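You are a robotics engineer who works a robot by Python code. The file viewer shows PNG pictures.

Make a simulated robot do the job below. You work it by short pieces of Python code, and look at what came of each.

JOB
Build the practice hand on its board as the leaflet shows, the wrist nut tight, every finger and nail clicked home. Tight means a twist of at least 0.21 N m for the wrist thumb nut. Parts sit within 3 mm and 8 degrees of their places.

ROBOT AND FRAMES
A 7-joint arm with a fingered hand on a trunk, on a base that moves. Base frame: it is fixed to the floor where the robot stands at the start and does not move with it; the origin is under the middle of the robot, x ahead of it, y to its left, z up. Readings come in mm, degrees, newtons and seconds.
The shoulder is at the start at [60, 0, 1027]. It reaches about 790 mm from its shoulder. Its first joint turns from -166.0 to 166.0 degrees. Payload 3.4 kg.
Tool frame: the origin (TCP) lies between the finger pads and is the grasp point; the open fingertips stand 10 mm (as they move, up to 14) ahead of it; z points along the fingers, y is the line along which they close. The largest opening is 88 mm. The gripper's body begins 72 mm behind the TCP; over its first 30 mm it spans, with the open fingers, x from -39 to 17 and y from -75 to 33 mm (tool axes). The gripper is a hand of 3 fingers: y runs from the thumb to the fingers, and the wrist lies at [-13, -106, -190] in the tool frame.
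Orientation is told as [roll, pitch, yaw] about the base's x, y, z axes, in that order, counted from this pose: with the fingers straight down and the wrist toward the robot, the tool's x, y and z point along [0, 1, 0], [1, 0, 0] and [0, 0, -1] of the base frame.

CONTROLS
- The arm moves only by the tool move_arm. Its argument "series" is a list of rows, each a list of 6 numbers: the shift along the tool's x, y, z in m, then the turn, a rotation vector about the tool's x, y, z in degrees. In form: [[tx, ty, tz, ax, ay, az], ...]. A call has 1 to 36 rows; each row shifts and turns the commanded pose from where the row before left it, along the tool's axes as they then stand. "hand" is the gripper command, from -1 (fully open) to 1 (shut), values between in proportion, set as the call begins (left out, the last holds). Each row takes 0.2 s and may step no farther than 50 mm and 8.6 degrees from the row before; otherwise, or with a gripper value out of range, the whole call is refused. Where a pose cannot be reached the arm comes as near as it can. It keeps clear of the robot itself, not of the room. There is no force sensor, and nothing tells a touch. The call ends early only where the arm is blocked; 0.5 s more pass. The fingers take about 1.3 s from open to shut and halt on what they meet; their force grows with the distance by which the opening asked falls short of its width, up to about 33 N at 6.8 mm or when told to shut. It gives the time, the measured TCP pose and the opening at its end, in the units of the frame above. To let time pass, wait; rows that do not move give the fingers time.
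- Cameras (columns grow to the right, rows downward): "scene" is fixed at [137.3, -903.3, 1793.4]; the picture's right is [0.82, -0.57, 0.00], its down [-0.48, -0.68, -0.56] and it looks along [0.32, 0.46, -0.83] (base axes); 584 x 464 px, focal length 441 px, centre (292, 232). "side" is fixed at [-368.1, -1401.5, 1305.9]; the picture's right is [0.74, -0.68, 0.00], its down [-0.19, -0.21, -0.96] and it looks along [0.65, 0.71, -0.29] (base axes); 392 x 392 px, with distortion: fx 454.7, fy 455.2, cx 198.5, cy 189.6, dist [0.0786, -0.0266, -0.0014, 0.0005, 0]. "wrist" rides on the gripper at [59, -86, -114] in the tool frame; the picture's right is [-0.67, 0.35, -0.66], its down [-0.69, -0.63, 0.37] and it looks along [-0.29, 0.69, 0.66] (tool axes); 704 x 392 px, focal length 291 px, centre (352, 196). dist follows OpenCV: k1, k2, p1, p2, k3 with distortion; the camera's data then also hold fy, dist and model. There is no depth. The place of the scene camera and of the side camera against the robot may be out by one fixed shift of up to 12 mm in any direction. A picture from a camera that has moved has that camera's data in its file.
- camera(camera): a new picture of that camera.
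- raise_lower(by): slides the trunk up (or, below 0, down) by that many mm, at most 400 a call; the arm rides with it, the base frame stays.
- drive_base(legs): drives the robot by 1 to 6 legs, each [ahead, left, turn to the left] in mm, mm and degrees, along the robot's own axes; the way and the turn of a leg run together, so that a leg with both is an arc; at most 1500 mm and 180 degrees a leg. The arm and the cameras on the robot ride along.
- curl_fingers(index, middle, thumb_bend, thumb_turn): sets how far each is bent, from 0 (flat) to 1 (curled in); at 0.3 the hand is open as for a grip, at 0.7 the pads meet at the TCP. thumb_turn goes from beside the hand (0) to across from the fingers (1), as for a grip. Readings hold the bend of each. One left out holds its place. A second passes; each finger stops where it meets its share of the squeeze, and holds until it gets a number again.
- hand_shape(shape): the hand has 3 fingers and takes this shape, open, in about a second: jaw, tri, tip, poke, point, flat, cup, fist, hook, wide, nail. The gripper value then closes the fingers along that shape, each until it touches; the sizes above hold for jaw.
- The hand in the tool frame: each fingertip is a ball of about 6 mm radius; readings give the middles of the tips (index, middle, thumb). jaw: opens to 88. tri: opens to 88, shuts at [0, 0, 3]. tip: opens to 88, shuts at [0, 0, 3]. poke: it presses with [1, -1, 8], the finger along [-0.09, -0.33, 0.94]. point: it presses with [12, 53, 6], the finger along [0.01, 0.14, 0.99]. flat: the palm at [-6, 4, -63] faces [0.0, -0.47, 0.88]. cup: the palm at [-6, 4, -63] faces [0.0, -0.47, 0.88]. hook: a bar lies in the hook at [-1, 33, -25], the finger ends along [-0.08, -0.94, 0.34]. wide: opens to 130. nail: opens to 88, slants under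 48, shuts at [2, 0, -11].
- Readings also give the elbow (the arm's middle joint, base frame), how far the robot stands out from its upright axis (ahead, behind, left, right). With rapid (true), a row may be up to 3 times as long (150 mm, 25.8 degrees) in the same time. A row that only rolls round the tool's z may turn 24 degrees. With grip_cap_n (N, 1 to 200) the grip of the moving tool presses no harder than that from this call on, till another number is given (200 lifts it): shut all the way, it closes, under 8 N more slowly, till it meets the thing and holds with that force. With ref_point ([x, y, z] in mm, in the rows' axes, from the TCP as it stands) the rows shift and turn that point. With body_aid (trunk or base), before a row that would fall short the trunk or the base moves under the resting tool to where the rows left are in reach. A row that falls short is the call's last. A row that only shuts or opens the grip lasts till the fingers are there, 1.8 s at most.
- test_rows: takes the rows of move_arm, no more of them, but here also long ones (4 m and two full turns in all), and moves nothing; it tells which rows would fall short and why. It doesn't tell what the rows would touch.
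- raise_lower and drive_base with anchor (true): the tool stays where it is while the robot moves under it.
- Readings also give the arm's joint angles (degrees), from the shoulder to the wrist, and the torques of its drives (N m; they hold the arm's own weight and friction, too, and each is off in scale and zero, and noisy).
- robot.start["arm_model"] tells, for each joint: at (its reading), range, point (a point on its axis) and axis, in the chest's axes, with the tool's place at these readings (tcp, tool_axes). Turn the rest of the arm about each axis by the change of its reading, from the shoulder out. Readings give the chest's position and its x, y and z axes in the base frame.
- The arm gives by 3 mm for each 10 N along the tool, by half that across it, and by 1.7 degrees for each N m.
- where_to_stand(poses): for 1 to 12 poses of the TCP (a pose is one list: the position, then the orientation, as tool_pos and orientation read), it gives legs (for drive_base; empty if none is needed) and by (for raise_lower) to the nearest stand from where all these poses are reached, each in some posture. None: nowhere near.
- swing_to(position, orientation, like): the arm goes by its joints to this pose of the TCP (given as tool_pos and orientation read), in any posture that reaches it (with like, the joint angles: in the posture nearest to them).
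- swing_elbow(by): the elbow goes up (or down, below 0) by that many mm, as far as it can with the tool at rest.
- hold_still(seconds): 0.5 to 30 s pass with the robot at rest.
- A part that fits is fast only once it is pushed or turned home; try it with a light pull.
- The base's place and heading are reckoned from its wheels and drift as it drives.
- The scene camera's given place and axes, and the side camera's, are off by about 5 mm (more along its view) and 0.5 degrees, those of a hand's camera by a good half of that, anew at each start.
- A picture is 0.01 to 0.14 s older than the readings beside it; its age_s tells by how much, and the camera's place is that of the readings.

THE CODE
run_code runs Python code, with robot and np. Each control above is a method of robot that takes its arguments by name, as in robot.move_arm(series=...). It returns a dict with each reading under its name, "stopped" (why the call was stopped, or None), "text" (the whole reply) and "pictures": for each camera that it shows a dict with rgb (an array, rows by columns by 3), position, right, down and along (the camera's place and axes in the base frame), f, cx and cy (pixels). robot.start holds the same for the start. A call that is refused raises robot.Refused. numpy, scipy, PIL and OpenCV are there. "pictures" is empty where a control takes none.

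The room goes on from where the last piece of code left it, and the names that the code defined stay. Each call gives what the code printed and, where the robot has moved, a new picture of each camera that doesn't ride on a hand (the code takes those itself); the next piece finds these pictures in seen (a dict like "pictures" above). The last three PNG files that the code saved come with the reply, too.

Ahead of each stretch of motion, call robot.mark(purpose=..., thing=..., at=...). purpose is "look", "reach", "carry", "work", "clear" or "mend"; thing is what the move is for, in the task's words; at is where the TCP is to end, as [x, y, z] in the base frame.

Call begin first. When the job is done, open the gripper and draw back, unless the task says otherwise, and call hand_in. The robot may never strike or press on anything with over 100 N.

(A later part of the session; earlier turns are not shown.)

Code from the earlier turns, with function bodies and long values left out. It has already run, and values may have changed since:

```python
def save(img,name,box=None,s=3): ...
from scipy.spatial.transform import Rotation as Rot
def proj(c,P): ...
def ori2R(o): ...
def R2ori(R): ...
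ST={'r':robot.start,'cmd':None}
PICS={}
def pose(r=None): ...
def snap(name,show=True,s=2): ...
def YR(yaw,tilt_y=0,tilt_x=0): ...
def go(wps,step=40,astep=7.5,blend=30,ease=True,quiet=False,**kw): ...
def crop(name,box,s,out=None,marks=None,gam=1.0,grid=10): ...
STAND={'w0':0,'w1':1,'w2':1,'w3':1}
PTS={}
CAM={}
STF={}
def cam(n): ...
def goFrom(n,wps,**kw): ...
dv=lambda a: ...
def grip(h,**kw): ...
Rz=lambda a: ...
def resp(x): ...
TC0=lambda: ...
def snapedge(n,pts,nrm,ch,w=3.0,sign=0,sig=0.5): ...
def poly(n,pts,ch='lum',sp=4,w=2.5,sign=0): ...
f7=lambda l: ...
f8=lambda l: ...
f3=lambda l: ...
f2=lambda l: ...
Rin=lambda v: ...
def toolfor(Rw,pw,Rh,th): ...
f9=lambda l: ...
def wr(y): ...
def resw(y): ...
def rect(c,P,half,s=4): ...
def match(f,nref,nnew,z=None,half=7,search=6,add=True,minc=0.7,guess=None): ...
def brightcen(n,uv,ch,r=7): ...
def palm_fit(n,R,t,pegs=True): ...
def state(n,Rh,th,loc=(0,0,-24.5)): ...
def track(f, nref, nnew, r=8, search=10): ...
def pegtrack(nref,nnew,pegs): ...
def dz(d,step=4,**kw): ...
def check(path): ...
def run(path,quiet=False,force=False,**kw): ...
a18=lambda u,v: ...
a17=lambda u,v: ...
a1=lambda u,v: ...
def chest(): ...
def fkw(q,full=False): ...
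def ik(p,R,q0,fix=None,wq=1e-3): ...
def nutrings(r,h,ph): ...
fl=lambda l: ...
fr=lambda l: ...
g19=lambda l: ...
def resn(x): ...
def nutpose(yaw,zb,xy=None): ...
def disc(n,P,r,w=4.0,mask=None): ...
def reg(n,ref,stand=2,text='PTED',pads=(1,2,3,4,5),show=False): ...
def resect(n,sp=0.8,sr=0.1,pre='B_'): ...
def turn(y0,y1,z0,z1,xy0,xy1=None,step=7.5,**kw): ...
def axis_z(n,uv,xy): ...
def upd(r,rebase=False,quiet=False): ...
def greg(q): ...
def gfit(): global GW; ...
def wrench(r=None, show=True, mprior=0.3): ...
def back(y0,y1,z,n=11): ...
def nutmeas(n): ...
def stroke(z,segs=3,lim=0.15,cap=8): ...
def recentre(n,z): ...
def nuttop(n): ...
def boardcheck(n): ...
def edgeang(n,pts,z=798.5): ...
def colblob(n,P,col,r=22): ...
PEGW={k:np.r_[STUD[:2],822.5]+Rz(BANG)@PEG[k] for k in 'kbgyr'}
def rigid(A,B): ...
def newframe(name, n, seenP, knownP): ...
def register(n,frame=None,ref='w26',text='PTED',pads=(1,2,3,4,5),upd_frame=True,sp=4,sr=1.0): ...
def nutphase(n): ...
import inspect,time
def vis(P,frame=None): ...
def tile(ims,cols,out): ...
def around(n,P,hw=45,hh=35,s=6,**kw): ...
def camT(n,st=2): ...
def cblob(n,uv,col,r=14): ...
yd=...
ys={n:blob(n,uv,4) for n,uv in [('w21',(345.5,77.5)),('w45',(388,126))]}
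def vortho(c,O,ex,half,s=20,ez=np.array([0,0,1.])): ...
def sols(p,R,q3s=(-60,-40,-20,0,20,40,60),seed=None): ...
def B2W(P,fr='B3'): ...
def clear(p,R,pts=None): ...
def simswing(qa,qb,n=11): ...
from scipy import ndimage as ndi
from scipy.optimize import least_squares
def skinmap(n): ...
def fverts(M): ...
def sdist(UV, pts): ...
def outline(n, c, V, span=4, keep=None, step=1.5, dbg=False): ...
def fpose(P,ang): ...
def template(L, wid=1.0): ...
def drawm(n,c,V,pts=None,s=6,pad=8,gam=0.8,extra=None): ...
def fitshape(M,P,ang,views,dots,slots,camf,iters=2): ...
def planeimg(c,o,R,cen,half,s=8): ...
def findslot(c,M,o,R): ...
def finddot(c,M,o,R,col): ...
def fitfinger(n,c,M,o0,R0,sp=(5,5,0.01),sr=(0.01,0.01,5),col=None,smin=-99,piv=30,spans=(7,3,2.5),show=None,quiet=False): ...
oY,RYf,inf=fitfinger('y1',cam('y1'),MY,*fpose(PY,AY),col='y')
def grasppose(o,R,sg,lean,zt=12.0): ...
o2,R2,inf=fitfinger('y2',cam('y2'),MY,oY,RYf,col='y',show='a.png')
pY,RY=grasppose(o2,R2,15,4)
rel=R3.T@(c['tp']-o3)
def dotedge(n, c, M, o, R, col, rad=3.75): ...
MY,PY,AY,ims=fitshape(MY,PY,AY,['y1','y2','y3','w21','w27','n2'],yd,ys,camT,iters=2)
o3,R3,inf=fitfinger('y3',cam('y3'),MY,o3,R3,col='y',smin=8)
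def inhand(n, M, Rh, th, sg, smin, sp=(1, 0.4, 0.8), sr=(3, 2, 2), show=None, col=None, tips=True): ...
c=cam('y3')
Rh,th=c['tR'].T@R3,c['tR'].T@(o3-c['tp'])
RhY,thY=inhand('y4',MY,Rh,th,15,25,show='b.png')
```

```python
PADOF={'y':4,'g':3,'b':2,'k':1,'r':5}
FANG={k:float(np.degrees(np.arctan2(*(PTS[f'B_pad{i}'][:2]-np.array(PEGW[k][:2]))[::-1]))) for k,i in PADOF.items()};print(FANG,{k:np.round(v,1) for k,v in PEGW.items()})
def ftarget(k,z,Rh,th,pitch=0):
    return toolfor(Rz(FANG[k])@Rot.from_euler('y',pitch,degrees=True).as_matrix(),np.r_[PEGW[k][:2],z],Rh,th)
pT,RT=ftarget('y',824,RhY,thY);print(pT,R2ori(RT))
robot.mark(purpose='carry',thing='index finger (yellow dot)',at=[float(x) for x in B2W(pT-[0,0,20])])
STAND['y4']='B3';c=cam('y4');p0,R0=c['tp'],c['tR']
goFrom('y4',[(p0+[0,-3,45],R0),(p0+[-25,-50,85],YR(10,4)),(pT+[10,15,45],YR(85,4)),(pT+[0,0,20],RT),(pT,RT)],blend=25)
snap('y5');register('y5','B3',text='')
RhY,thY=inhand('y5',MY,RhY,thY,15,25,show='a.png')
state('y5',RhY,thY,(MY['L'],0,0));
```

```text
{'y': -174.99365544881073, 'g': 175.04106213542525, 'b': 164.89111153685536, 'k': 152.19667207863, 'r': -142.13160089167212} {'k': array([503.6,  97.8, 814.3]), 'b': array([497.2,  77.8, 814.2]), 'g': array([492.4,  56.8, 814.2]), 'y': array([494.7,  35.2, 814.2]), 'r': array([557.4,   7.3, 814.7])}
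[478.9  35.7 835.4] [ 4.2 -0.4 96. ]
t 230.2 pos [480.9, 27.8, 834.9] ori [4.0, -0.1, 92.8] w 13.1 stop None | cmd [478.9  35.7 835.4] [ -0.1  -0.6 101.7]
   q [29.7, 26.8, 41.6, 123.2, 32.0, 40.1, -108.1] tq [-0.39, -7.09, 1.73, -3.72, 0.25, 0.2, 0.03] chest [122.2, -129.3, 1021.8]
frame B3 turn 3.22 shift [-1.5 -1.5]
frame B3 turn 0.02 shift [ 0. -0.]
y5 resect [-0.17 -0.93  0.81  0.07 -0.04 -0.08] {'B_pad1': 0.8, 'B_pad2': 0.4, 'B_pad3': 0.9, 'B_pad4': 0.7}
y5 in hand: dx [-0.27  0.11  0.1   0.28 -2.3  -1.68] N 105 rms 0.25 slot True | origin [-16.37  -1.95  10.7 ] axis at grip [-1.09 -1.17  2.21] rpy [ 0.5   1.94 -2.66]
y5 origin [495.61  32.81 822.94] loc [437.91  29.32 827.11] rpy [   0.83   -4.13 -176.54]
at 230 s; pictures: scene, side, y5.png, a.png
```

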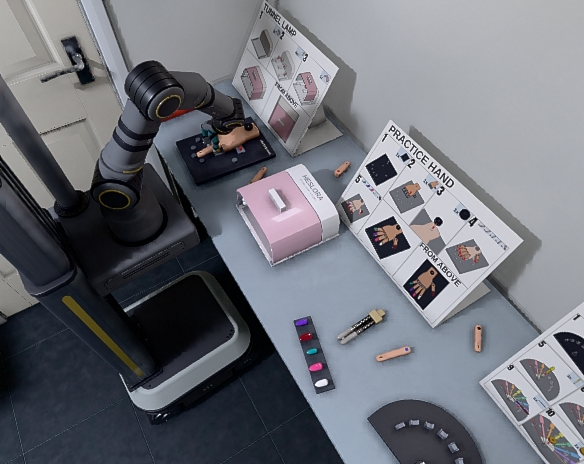

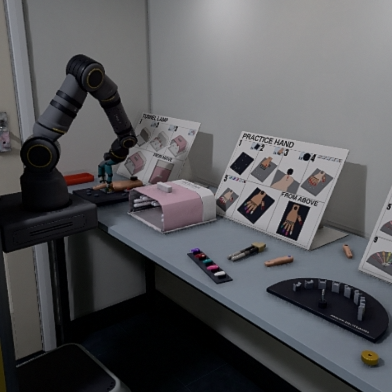

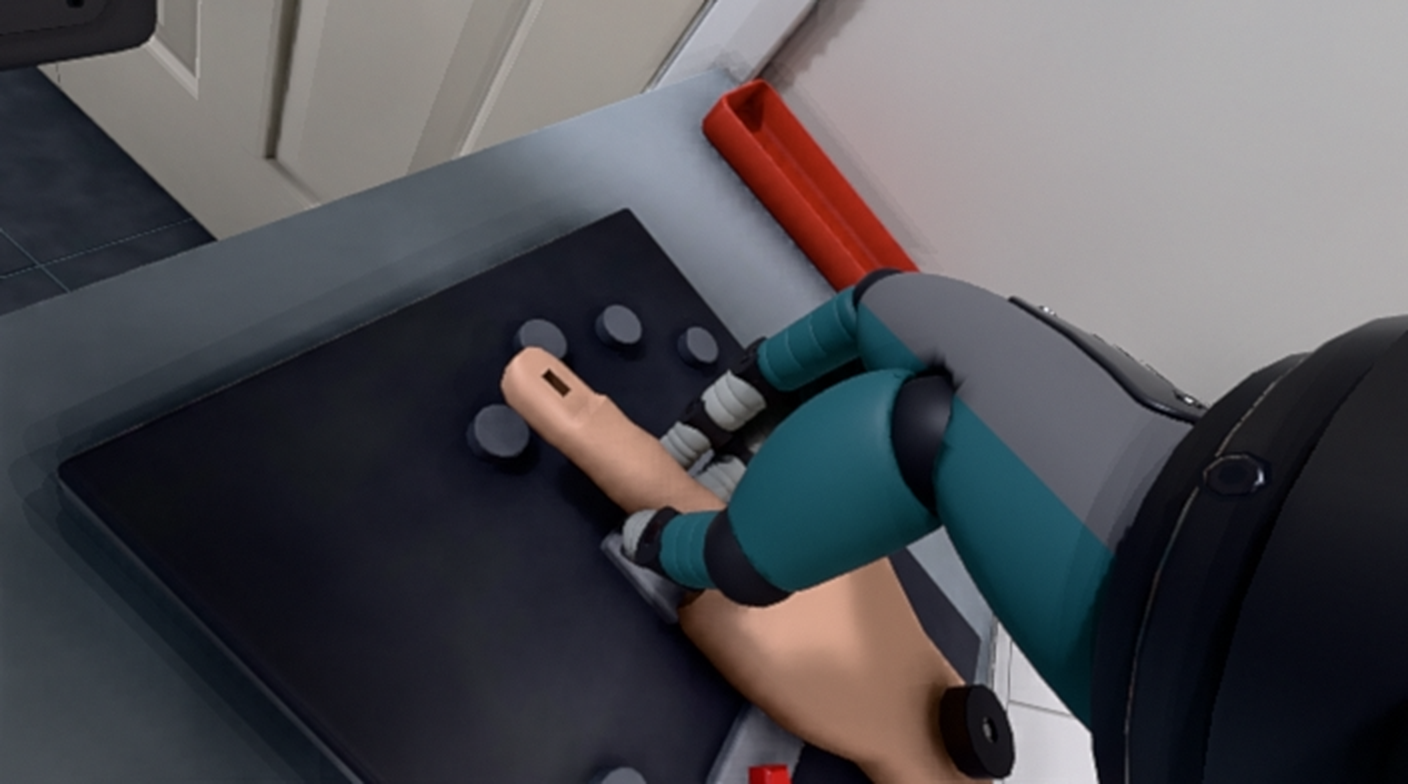

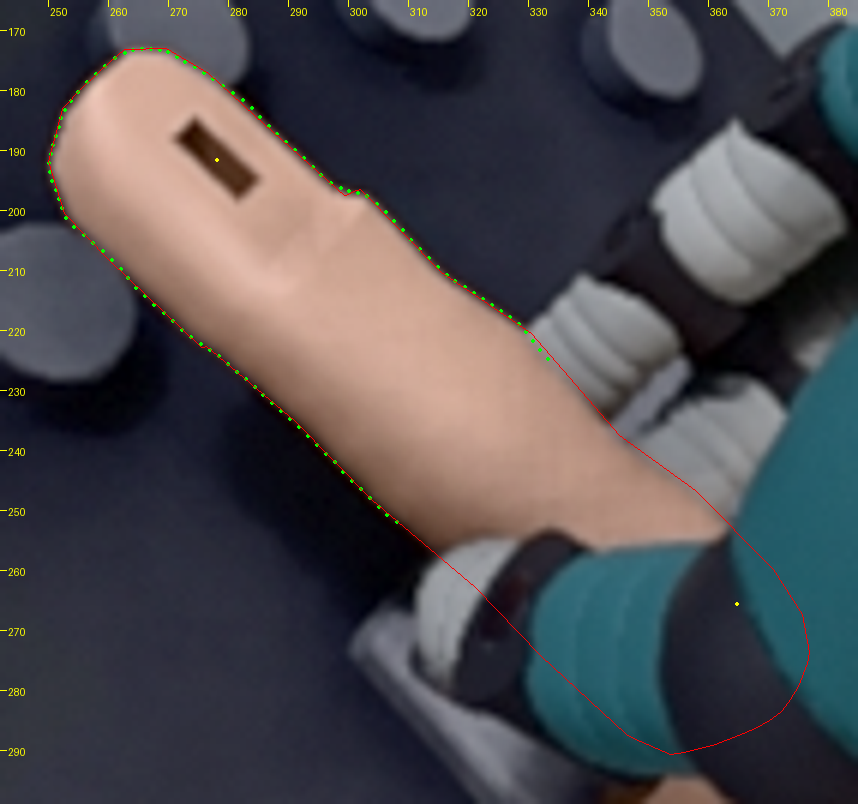

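```python
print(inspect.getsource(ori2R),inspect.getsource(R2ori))
import types,dis
def gl(code):
    s={i.argval for i in dis.get_instructions(code) if i.opname=='LOAD_GLOBAL'}
    for k in code.co_consts:
        if isinstance(k,types.CodeType): s|=gl(k)
    return s
used={}
for k,f in list(globals().items()):
    if isinstance(f,types.FunctionType) and f.__globals__ is globals():
        for g in gl(f.__code__):
            if g in globals() and not callable(globals()[g]) and not isinstance(globals()[g],types.ModuleType): used.setdefault(g,[]).append(k)
print({g:v[:3] for g,v in used.items()})
R0=np.array([[0,1,0],[1,0,0],[0,0,-1.]]).T
print(R2ori(ST['cmd'][1]))
PICS['y5']['tp'],PICS['y5']['tR']=pose(ST['r']);STF['B3']=np.array([9.8,4.3,3.1]);CAM.pop('y5',None)
register('y5','B3',text='');print(STF)
state('y5',RhY,thY,(MY['L'],0,0));print(PICS['y5']['tips'],PICS['y4']['tips'])
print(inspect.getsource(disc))
```

```text
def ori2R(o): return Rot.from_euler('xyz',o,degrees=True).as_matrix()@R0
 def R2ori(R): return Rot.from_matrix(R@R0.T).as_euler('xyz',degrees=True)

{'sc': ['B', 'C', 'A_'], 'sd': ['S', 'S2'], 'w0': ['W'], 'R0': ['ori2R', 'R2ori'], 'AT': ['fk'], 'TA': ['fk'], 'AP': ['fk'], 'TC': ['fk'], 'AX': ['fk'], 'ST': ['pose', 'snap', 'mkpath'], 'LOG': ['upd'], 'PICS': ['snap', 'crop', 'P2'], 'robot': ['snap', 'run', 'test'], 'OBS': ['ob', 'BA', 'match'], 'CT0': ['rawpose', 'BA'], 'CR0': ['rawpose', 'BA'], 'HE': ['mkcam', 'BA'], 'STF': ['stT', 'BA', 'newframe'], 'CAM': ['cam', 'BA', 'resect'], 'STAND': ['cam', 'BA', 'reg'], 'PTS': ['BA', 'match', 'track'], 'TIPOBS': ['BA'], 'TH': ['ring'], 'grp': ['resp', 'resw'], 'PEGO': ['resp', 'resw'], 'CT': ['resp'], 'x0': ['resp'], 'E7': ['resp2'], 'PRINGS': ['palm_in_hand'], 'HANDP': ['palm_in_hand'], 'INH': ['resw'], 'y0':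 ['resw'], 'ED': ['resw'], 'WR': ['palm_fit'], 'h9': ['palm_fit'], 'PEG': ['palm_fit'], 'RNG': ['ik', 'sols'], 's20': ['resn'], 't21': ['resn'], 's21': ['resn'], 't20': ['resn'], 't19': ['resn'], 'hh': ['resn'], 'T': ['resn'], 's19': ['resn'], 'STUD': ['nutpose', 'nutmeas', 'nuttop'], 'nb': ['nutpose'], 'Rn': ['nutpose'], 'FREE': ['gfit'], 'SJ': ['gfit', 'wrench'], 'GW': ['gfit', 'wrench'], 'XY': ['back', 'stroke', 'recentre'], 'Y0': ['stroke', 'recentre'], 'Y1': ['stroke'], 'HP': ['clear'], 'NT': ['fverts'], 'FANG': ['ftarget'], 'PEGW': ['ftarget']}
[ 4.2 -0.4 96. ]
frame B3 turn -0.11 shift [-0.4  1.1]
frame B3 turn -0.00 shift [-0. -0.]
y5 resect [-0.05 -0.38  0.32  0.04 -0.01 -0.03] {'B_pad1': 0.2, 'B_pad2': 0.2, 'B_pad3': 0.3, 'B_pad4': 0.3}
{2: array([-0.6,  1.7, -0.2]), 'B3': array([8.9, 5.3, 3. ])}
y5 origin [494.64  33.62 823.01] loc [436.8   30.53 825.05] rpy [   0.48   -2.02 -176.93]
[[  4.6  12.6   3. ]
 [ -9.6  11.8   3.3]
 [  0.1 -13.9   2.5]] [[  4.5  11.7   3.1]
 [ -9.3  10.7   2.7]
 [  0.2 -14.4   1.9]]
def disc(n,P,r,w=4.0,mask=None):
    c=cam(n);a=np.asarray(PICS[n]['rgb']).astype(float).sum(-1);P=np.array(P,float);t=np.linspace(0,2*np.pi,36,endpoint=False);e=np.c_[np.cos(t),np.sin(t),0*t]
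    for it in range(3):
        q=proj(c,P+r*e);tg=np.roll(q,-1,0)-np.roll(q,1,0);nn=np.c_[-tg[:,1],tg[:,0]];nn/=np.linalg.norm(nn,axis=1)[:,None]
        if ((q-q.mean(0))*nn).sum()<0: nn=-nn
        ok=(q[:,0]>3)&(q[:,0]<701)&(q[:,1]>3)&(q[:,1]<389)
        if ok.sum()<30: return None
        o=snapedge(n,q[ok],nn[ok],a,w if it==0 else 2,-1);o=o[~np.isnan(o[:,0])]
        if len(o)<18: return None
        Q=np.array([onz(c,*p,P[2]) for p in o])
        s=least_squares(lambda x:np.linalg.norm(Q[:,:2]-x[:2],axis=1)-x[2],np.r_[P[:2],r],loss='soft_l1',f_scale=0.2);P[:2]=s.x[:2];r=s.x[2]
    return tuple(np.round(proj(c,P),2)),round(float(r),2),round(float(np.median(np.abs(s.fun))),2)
at 230 s; pictures: none, as the robot has not moved
```

```python
Rh4,th4=inhand('y4',MY,Rh,th,15,25)
for srp in (0.2,0.8,3):
    a,b=inhand('y5',MY,Rh4,th4,15,25,sr=(3,srp,4));state('y5',a,b,(MY['L'],0,0))
```

```text
y4 in hand: dx [ 0.01  0.14  0.03  0.59 -0.08 -0.78] N 106 rms 0.15 slot True | origin [-16.45  -2.25  10.2 ] axis at grip [-0.83 -1.94  2.33] rpy [ 0.32  4.22 -0.96]
y5 in hand: dx [-0.27  0.73  0.97 -0.5  -0.15 -3.2 ] N 107 rms 0.28 slot True | origin [-16.58  -2.85   9.25] axis at grip [-1.02 -1.78  1.34] rpy [-0.42  4.07 -4.17]
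y5 origin [495.04  32.76 824.43] loc [437.11  31.18 824.31] rpy [  -0.33    0.12 -178.44]
y5 in hand: dx [-0.28  0.33  0.41 -0.05 -1.47 -2.27] N 106 rms 0.25 slot True | origin [-16.46  -2.28  10.17] axis at grip [-1.07 -1.39  1.9 ] rpy [ 0.13  2.76 -3.24]
y5 origin [494.8   33.31 823.52] loc [436.91  30.8  824.74] rpy [   0.15   -1.2  -177.52]
y5 in hand: dx [-0.25  0.09  0.04  0.15 -2.57 -1.52] N 105 rms 0.25 slot True | origin [-16.31  -1.87  10.83] axis at grip [-1.08 -1.15  2.27] rpy [ 0.39  1.66 -2.5 ]
y5 origin [494.57  33.7  822.88] loc [436.75  30.44 825.2 ] rpy [   0.36   -2.3  -176.78]
at 230 s; pictures: none, as the robot has not moved
```

```python
c0=TC0()
def tipmarks(n):
    out=[]
    for T_ in PICS[n]['tips']:
        d=T_-c0['position'];d/=np.linalg.norm(d);e1=np.cross(d,[0,0,1.]);e1/=np.linalg.norm(e1);e2=np.cross(d,e1);t=np.linspace(0,2*np.pi,40)
        out.append((proj(c0,T_+6*(np.cos(t)[:,None]*e1+np.sin(t)[:,None]*e2)),(0,255,0)))
    return out
tile([crop(n,(290,180,390,300),5.5,gam=g,marks=tipmarks(n)) for n,g in [('y3',.55),('y4',.55),('y5',.9)]],3,'a.png')
for T_ in PICS['y5']['tips']: print(proj(c0,T_),[(proj(c0,T_+e)-proj(c0,T_)).round(2) for e in np.eye(3)])
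```

```text
[336.7 226.4] [array([-1.2, -1.2]), array([ 0.7, -1.2]), array([-1.1,  0.5])]
[352.9 243.9] [array([-1.2, -1.1]), array([ 0.6, -1.3]), array([-1.1,  0.5])]
[323.1 269.4] [array([-1.4, -1.2]), array([ 0.8, -1.6]), array([-1.2,  0.4])]
at 230 s; pictures: a.png
```

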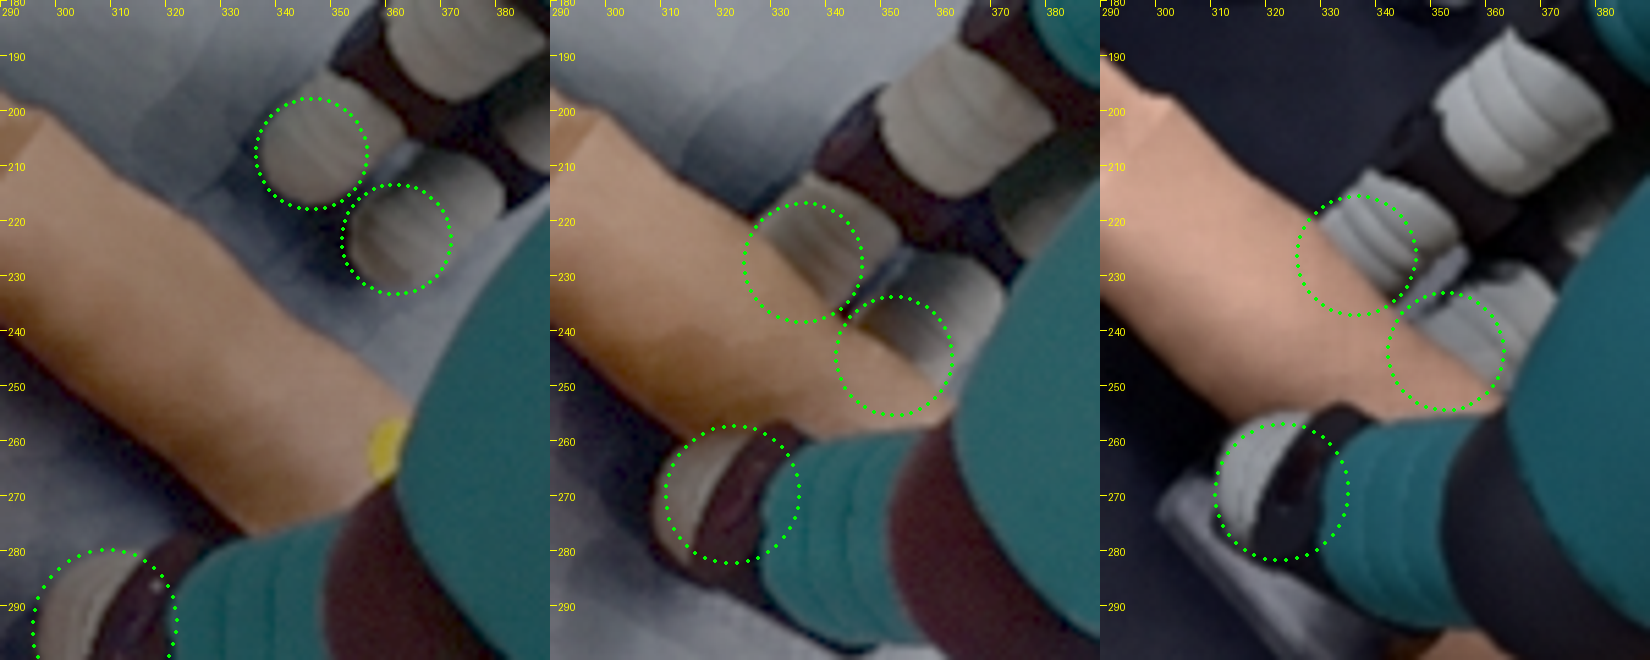

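```python
MOUTH=np.array([-1.0,0,0.3])
def ftarget(k,z,Rh,th,pitch=-2.6):
    Rw=Rz(FANG[k])@Rot.from_euler('y',pitch,degrees=True).as_matrix()
    return toolfor(Rw,np.r_[PEGW[k][:2],z]-Rw@MOUTH,Rh,th)
def fstate(n,k,M,Rh,th):
    c=cam(n);R=c['tR']@Rh;p=c['tp']+c['tR']@th;m=p+R@MOUTH;d=Rz(-FANG[k])@(m-np.r_[PEGW[k][:2],0]);e=Rot.from_matrix(Rz(-FANG[k])@R).as_euler('xyz',degrees=True)
    with np.printoptions(precision=2,suppress=True): print(n,'mouth off peg (along,left,z)',d,'rpy',e,'slot z %.1f'%(p+R@[M['L'],0,M['zs']])[2])
    return d,e
RhY,thY=inhand('y5',MY,Rh4,th4+[0,1.1,0],15,25,sr=(3,1.0,4),tips=False);fstate('y5','y',MY,RhY,thY)
F0=wrench()
pT,RT=ftarget('y',817,RhY,thY);pT2,_=ftarget('y',815.5,RhY,thY)
goFrom('y5',[(pT,RT),(pT2,RT)],step=4,astep=1.5,blend=2)
snap('y6',False);register('y6','B3',text='');RhY,thY=inhand('y6',MY,RhY,thY,15,25,sp=(.5,.3,.5),sr=(2,1,1.5),tips=False,show='a.png');fstate('y6','y',MY,RhY,thY);wrench()
save(PICS['y6']['rgb'],'b.png',(180,120,460,340),5)
```

```text
y5 in hand: dx [-0.28  0.41  0.22 -0.03 -1.82 -2.  ] N 105 rms 0.25 slot True | origin [-16.43  -2.07  10.45] axis at grip [-1.08 -1.25  2.09] rpy [ 0.17  2.41 -2.98]
y5 mouth off peg (along,left,z) [ -0.88   1.7  823.52] rpy [ 0.17 -1.55 -2.26] slot z 837.1
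   F [-0.   0.3 -0.4] Mz -0.05 +- 0.06 resid [ 0.01 -0.07 -0.02  0.18  0.07 -0.04  0.03]
t 231.4 pos [480.3, 29.4, 825.3] ori [5.2, -0.4, 94.8] w 13.4 stop None | cmd [478.1  34.9 827.1] [ 5.  -0.4 98. ]
   q [28.0, 29.7, 40.3, 121.5, 29.8, 40.9, -108.0] tq [-0.49, -6.77, 1.87, -3.68, 0.22, 0.21, 0.01] chest [122.3, -129.2, 1021.8]
frame B3 turn 0.17 shift [-0.2 -0.6]
frame B3 turn -0.00 shift [-0.  0.]
y6 resect [-0.01 -0.41  0.34  0.02 -0.   -0.  ] {'B_pad1': 0.1, 'B_pad2': 0.1, 'B_pad3': 0.1}
y6 in hand: dx [-0.18  0.19 -0.08 -0.42 -0.69  1.14] N 107 rms 0.24 slot True | origin [-16.52  -1.91  10.71] axis at grip [-1.26 -1.45  2.16] rpy [-0.21  1.72 -1.84]
y6 mouth off peg (along,left,z) [  0.31  -1.   814.69] rpy [-0.51 -3.45  1.15] slot z 830.2
   F [ 0.1  0.6 -1.3] Mz -0.02 +- 0.06 resid [-0.09  0.63 -0.02  0.1   0.04 -0.05  0.01]
at 231 s; pictures: scene, side, a.png, b.png
```

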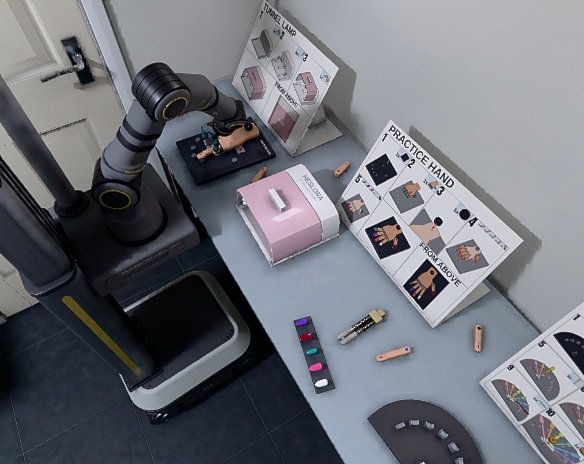

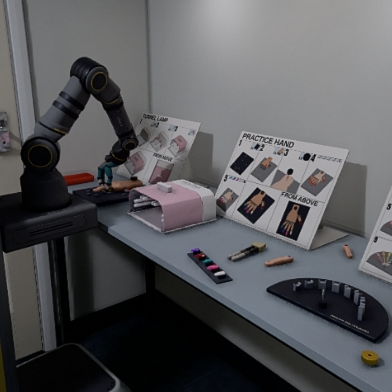

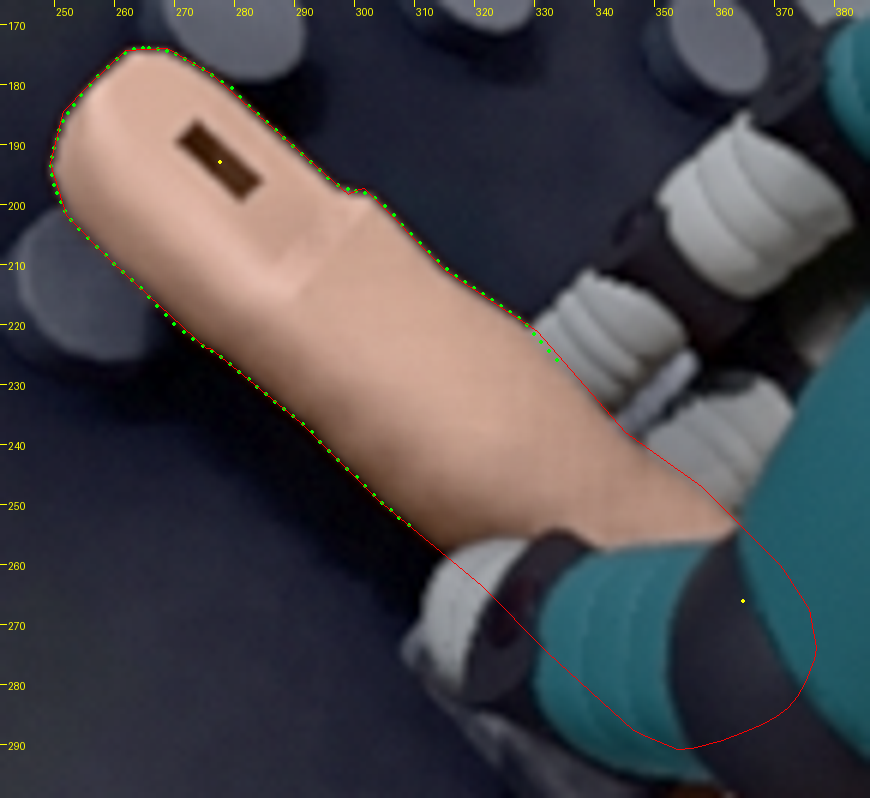

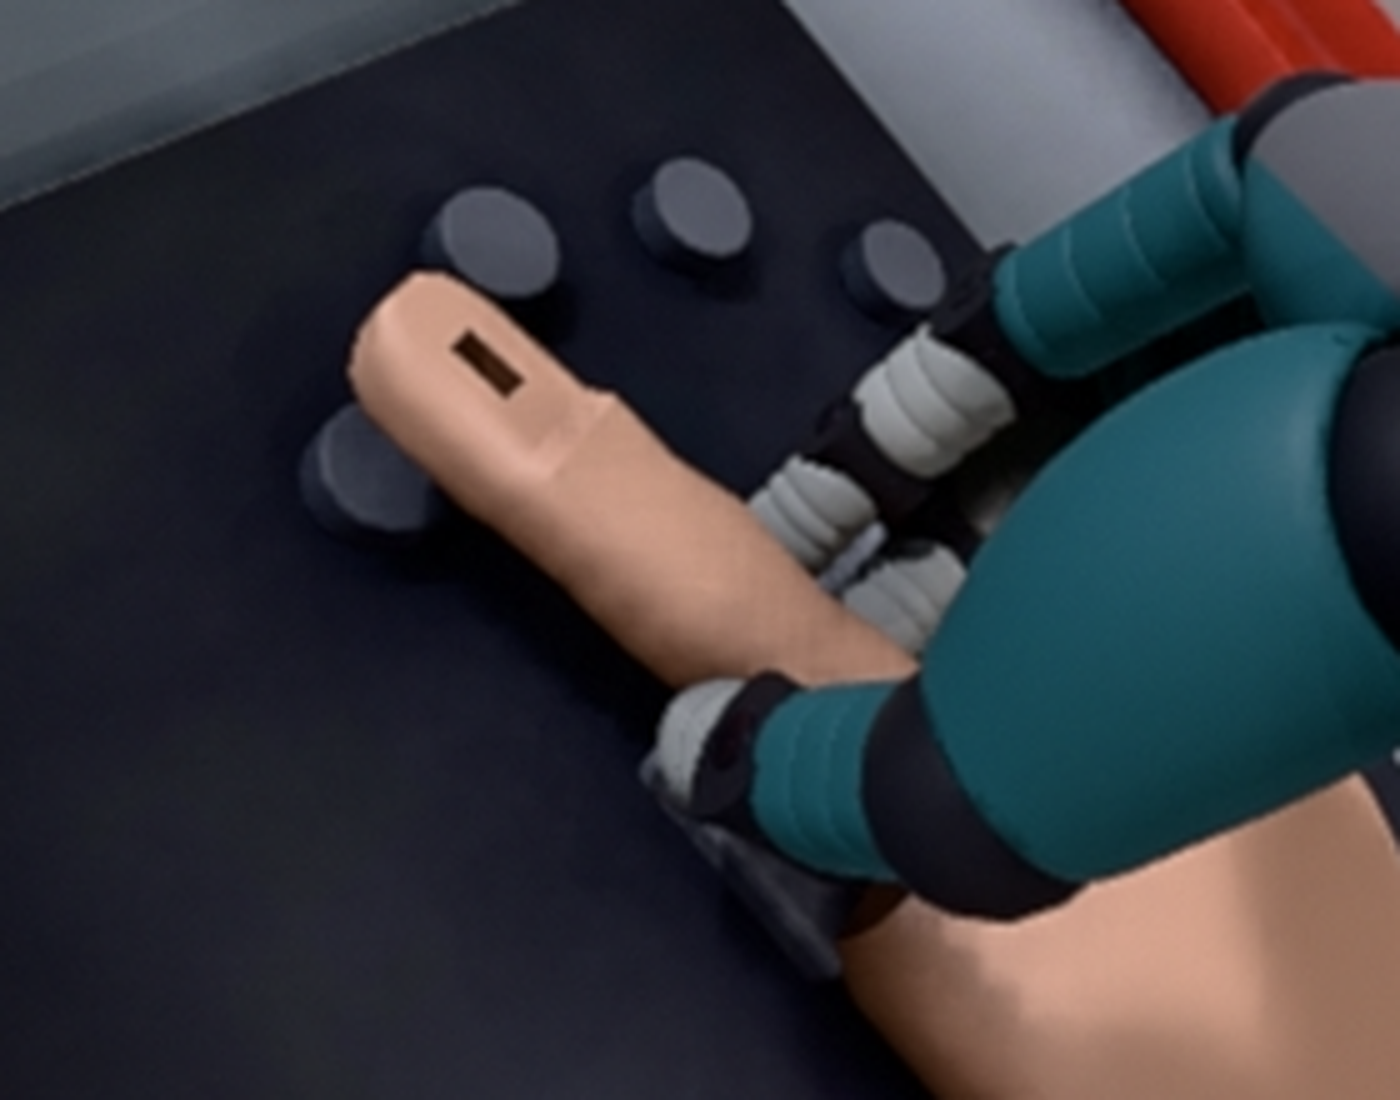

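```python
def nudge(d,k,step=3,**kw):
    # d: along the finger, left of it, up
    p,R=ST['cmd'];return go([(p+Rz(FANG[k])@np.array(d,float),R)],step=step,blend=step/2,**kw)
def fcheck(n,k,M,Rh,th,sg,show='a.png',pads=(1,2,3,4,5),sp=(.7,.3,.7),sr=(2,1.5,1),**kw):
    snap(n,False);register(n,'B3',text='',pads=pads);a,b=inhand(n,M,Rh,th,sg,sg+10,sp=sp,sr=sr,tips=False,show=show,**kw);fstate(n,k,M,a,b);wrench();return a,b
nudge([-0.2,0.5,-4],'y')
a,b=fcheck('y7','y',MY,RhY,thY,15)
save(PICS['y7']['rgb'],'b.png',(180,120,460,340),5)
```

```text
t 232.1 pos [480.6, 28.9, 824.3] ori [5.2, -0.6, 95.0] w 13.4 stop None | cmd [478.4  34.4 823.1] [ 5.  -0.4 98. ]
   q [28.0, 30.2, 40.2, 121.5, 29.7, 40.6, -108.3] tq [-0.38, -6.92, 1.79, -3.55, 0.19, 0.2, -0.03] chest [122.3, -129.3, 1021.8]
frame B3 turn -0.20 shift [ 0.5 -0. ]
frame B3 turn -0.01 shift [0. 0.]
y7 resect [ 0.   -0.05  0.04  0.    0.    0.  ] {'B_pad1': 0.0, 'B_pad2': 0.1, 'B_pad3': 0.1}
y7 in hand: dx [-0.19  0.13 -0.01  0.01 -0.25  1.06] N 107 rms 0.23 slot True | origin [-16.67  -1.76  10.78] axis at grip [-1.45 -1.58  2.17] rpy [-0.17  1.47 -0.77]
y7 mouth off peg (along,left,z) [  0.43  -0.05 812.38] rpy [-0.65 -3.71  2.17] slot z 828.1
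   F [ 0.1  0.4 -1.3] Mz 0.01 +- 0.06 resid [ 0.02  0.52 -0.13  0.19  0.02 -0.06 -0.03]
at 232 s; pictures: scene, side, a.png, b.png
```

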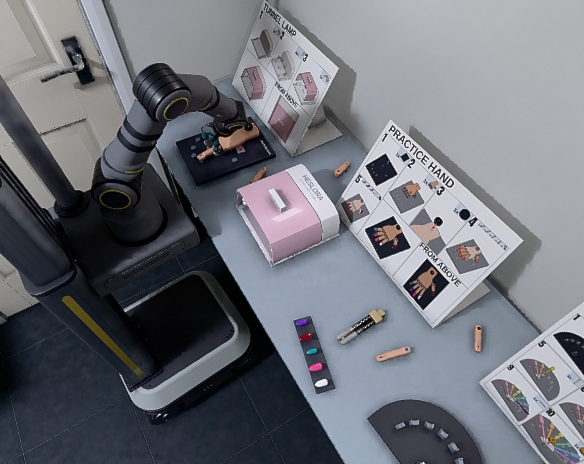

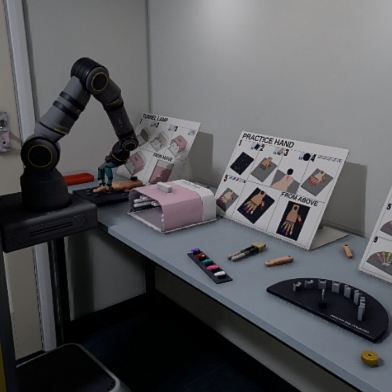

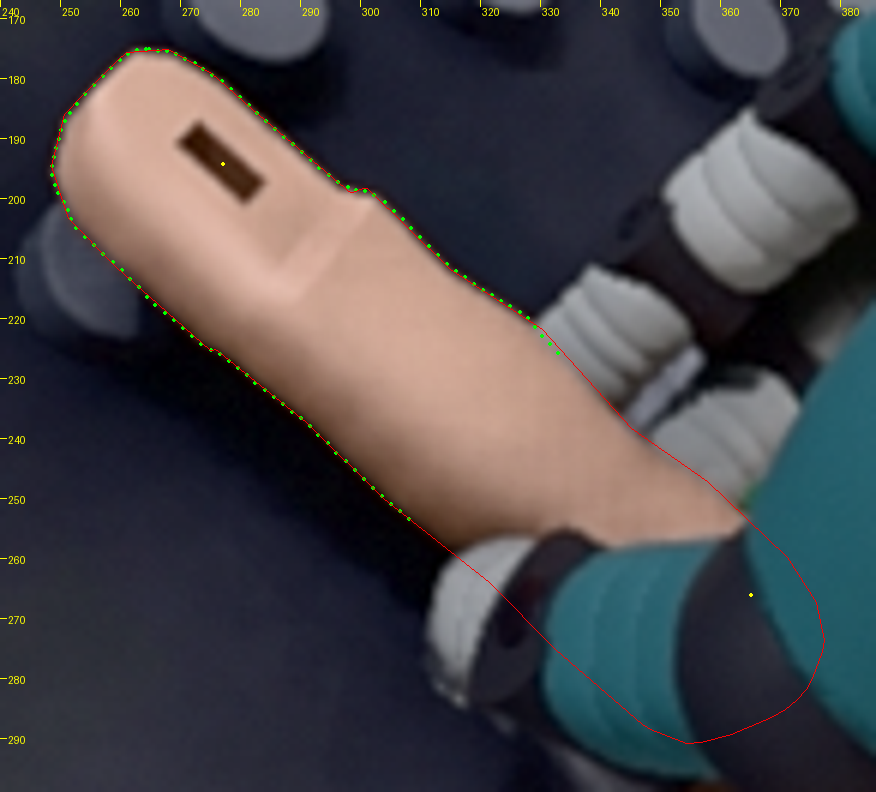

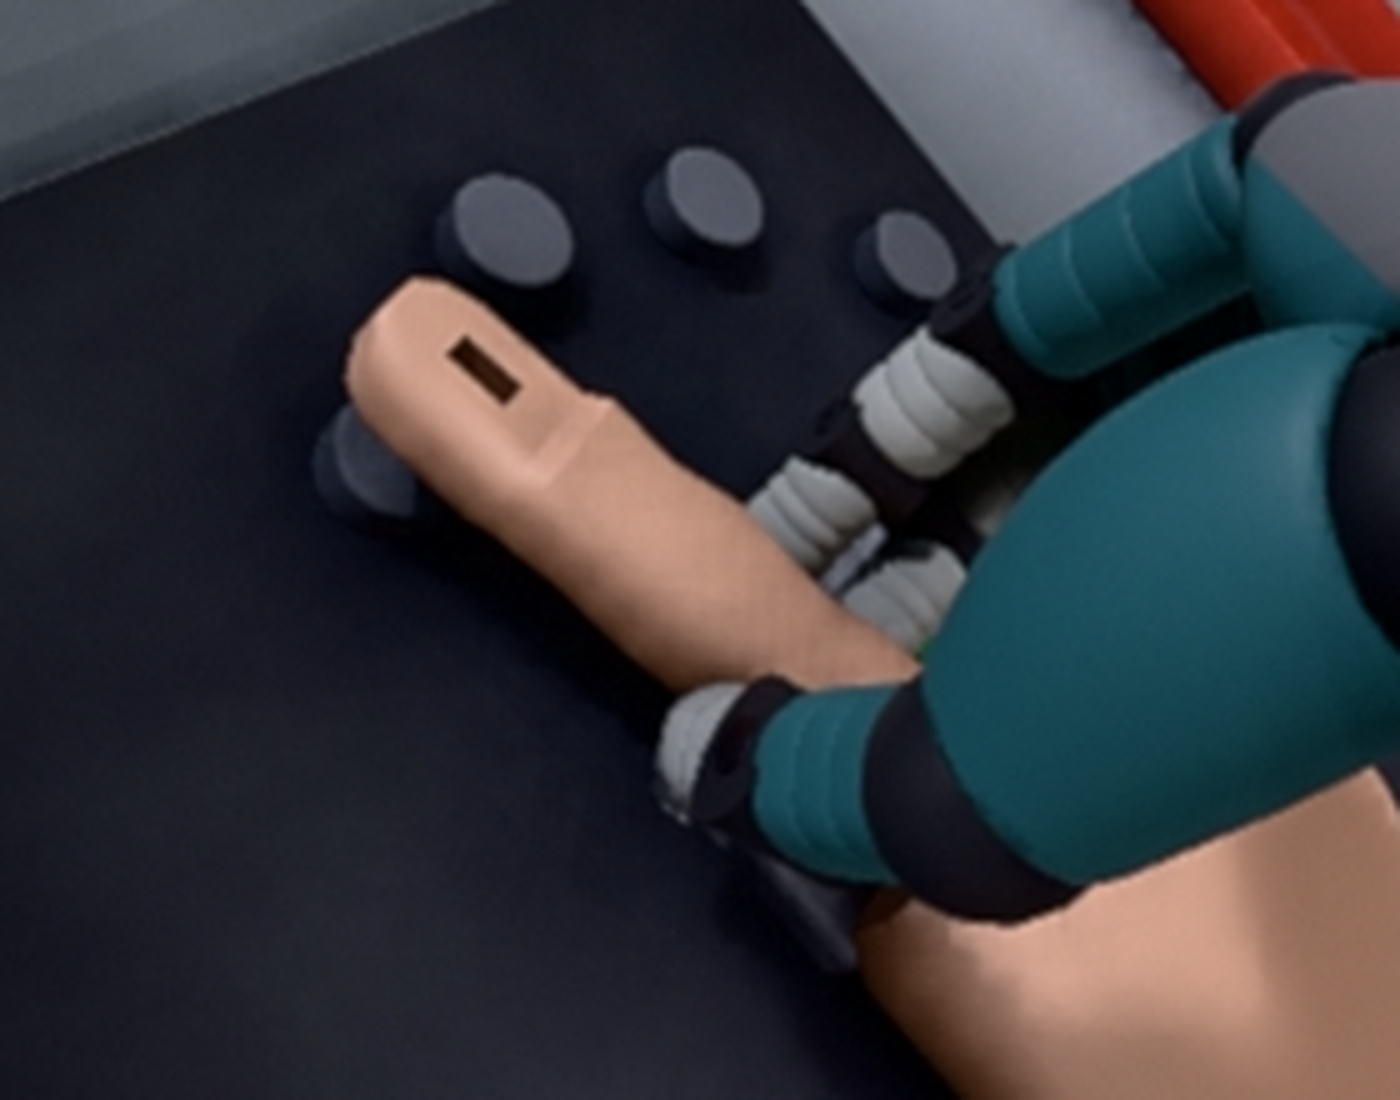

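```python
nudge([-0.1,0,-4],'y')
a,b=fcheck('y8','y',MY,RhY,thY,15)
save(PICS['y8']['rgb'],'b.png',(180,120,460,340),5)
```

```text
t 233.0 pos [480.4, 29.2, 819.2] ori [5.2, -0.5, 95.0] w 13.5 stop None | cmd [478.5  34.4 819.1] [ 5.  -0.4 98. ]
   q [27.6, 31.1, 39.9, 121.3, 29.4, 39.8, -108.3] tq [-0.37, -7.23, 1.52, -4.55, 0.18, -0.23, -0.12] chest [122.0, -129.3, 1021.8]
frame B3 turn 0.06 shift [-0.3  0.8]
frame B3 turn 0.00 shift [-0. -0.]
y8 resect [ 0.01 -0.24  0.21  0.01 -0.   -0.  ] {'B_pad2': 0.2, 'B_pad3': 0.1}
y8 in hand: dx [ 0.13  0.05  0.   -0.01 -0.62  0.48] N 107 rms 0.22 slot True | origin [-16.3   -1.82  10.87] axis at grip [-1.13 -1.5   2.16] rpy [-0.21  1.1  -1.36]
y8 mouth off peg (along,left,z) [  0.38  -1.31 807.77] rpy [-0.57 -4.1   1.59] slot z 823.9
   F [ 2.4  0.7 -1.9] Mz 0.05 +- 0.06 resid [ 0.03  0.3  -0.43 -0.84  0.01 -0.5  -0.12]
at 233 s; pictures: scene, side, a.png, b.png
```

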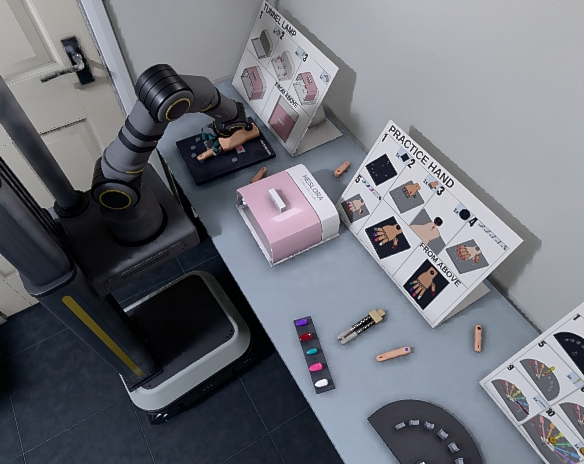

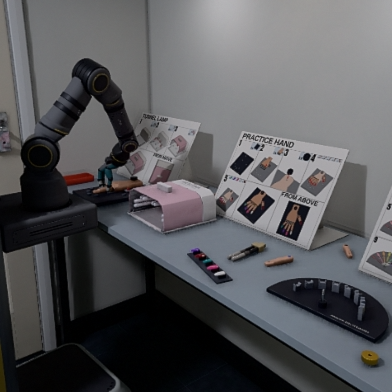

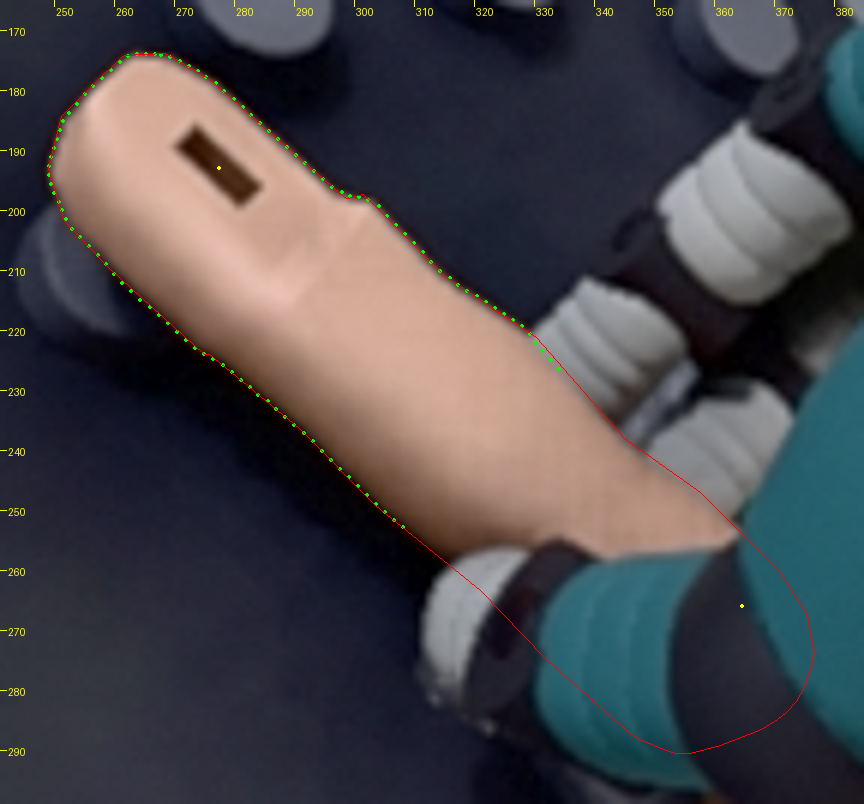

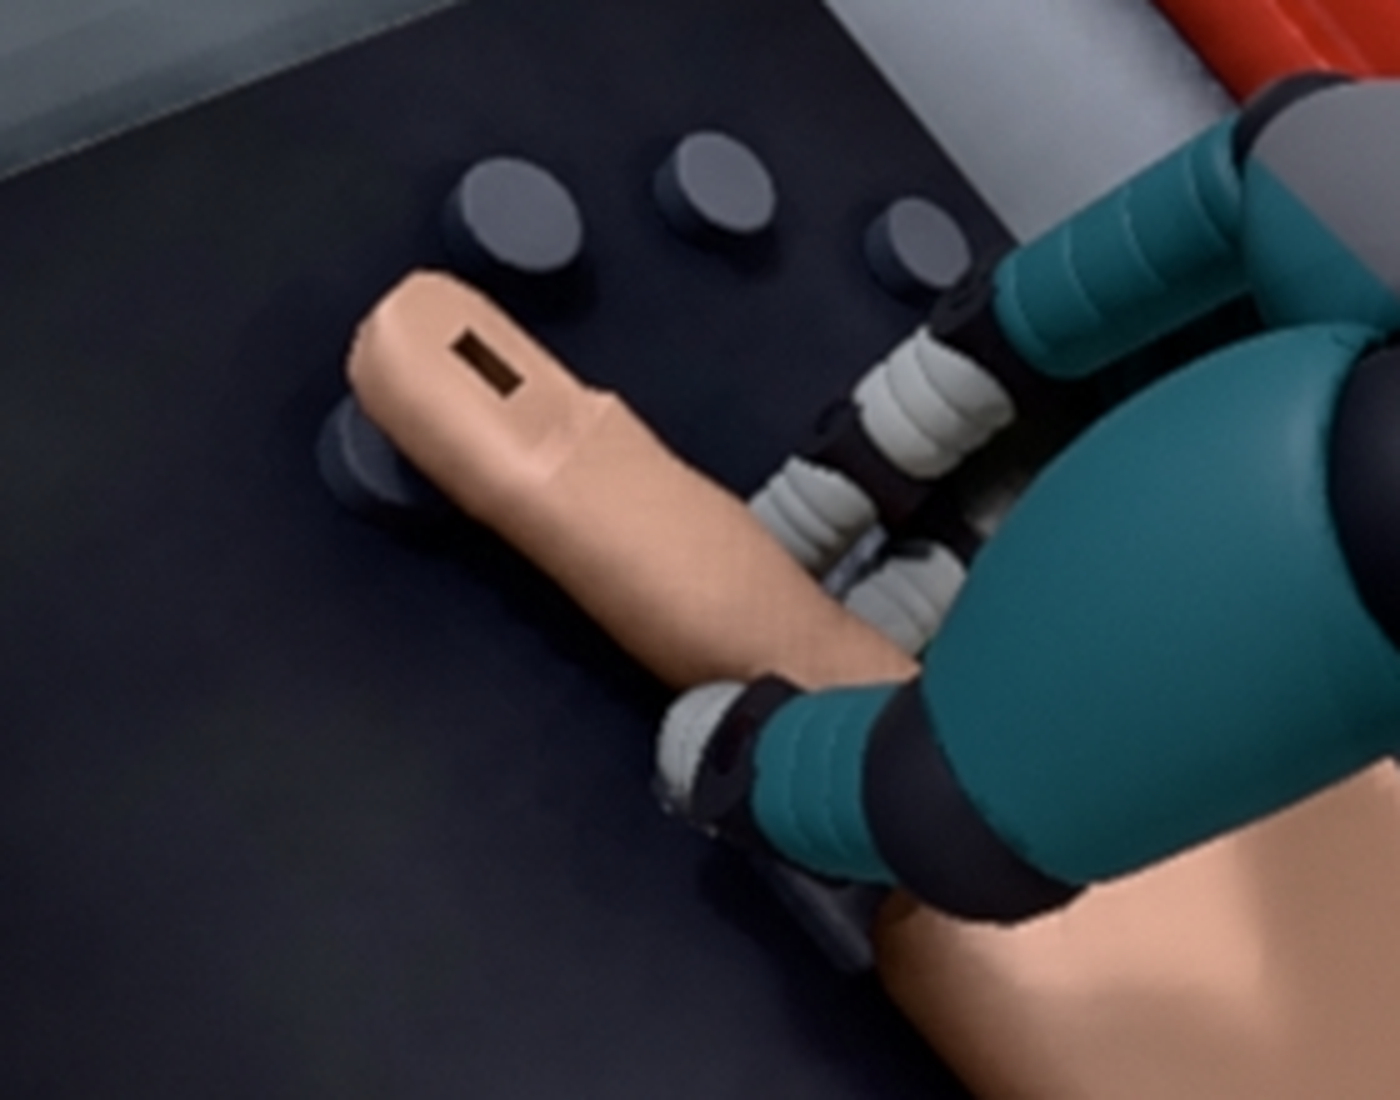

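```python
robot.mark(purpose='work',thing='index finger (yellow dot)',at=[480.4,29.2,812])
nudge([0.7,0.2,-4.5],'y')
a,b=fcheck('y9','y',MY,a,b,15,sp=(.7,.3,1.5))
save(PICS['y9']['rgb'],'b.png',(180,120,460,340),5)
```

```text
t 234.2 pos [479.6, 30.1, 815.9] ori [5.0, -0.6, 94.9] w 13.8 stop None | cmd [477.8  34.2 814.6] [ 5.  -0.4 98. ]
   q [27.8, 31.8, 40.0, 121.6, 29.5, 39.1, -109.1] tq [0.05, -6.05, 1.38, -2.92, 0.02, -0.42, -0.07] chest [121.8, -129.5, 1021.9]
frame B3 turn 0.05 shift [ 0.2 -0. ]
frame B3 turn 0.01 shift [-0. -0.]
y9 resect [ 0.01 -0.34  0.28  0.02 -0.   -0.  ] {'B_pad2': 0.2, 'B_pad3': 0.2}
y9 in hand: dx [-0.27  0.01 -0.48 -0.71  1.34  0.73] N 108 rms 0.22 slot True | origin [-16.78  -1.54  10.99] axis at grip [-1.41 -1.51  2.64] rpy [-0.89  2.45 -0.64]
y9 mouth off peg (along,left,z) [  0.45  -1.89 803.77] rpy [-1.48 -2.49  2.36] slot z 818.3
   F [ 1.3  1.2 -7. ] Mz -0.08 +- 0.06 resid [ 0.45  1.53 -0.61  0.71 -0.14 -0.69 -0.07]
at 234 s; pictures: scene, side, a.png, b.png
```

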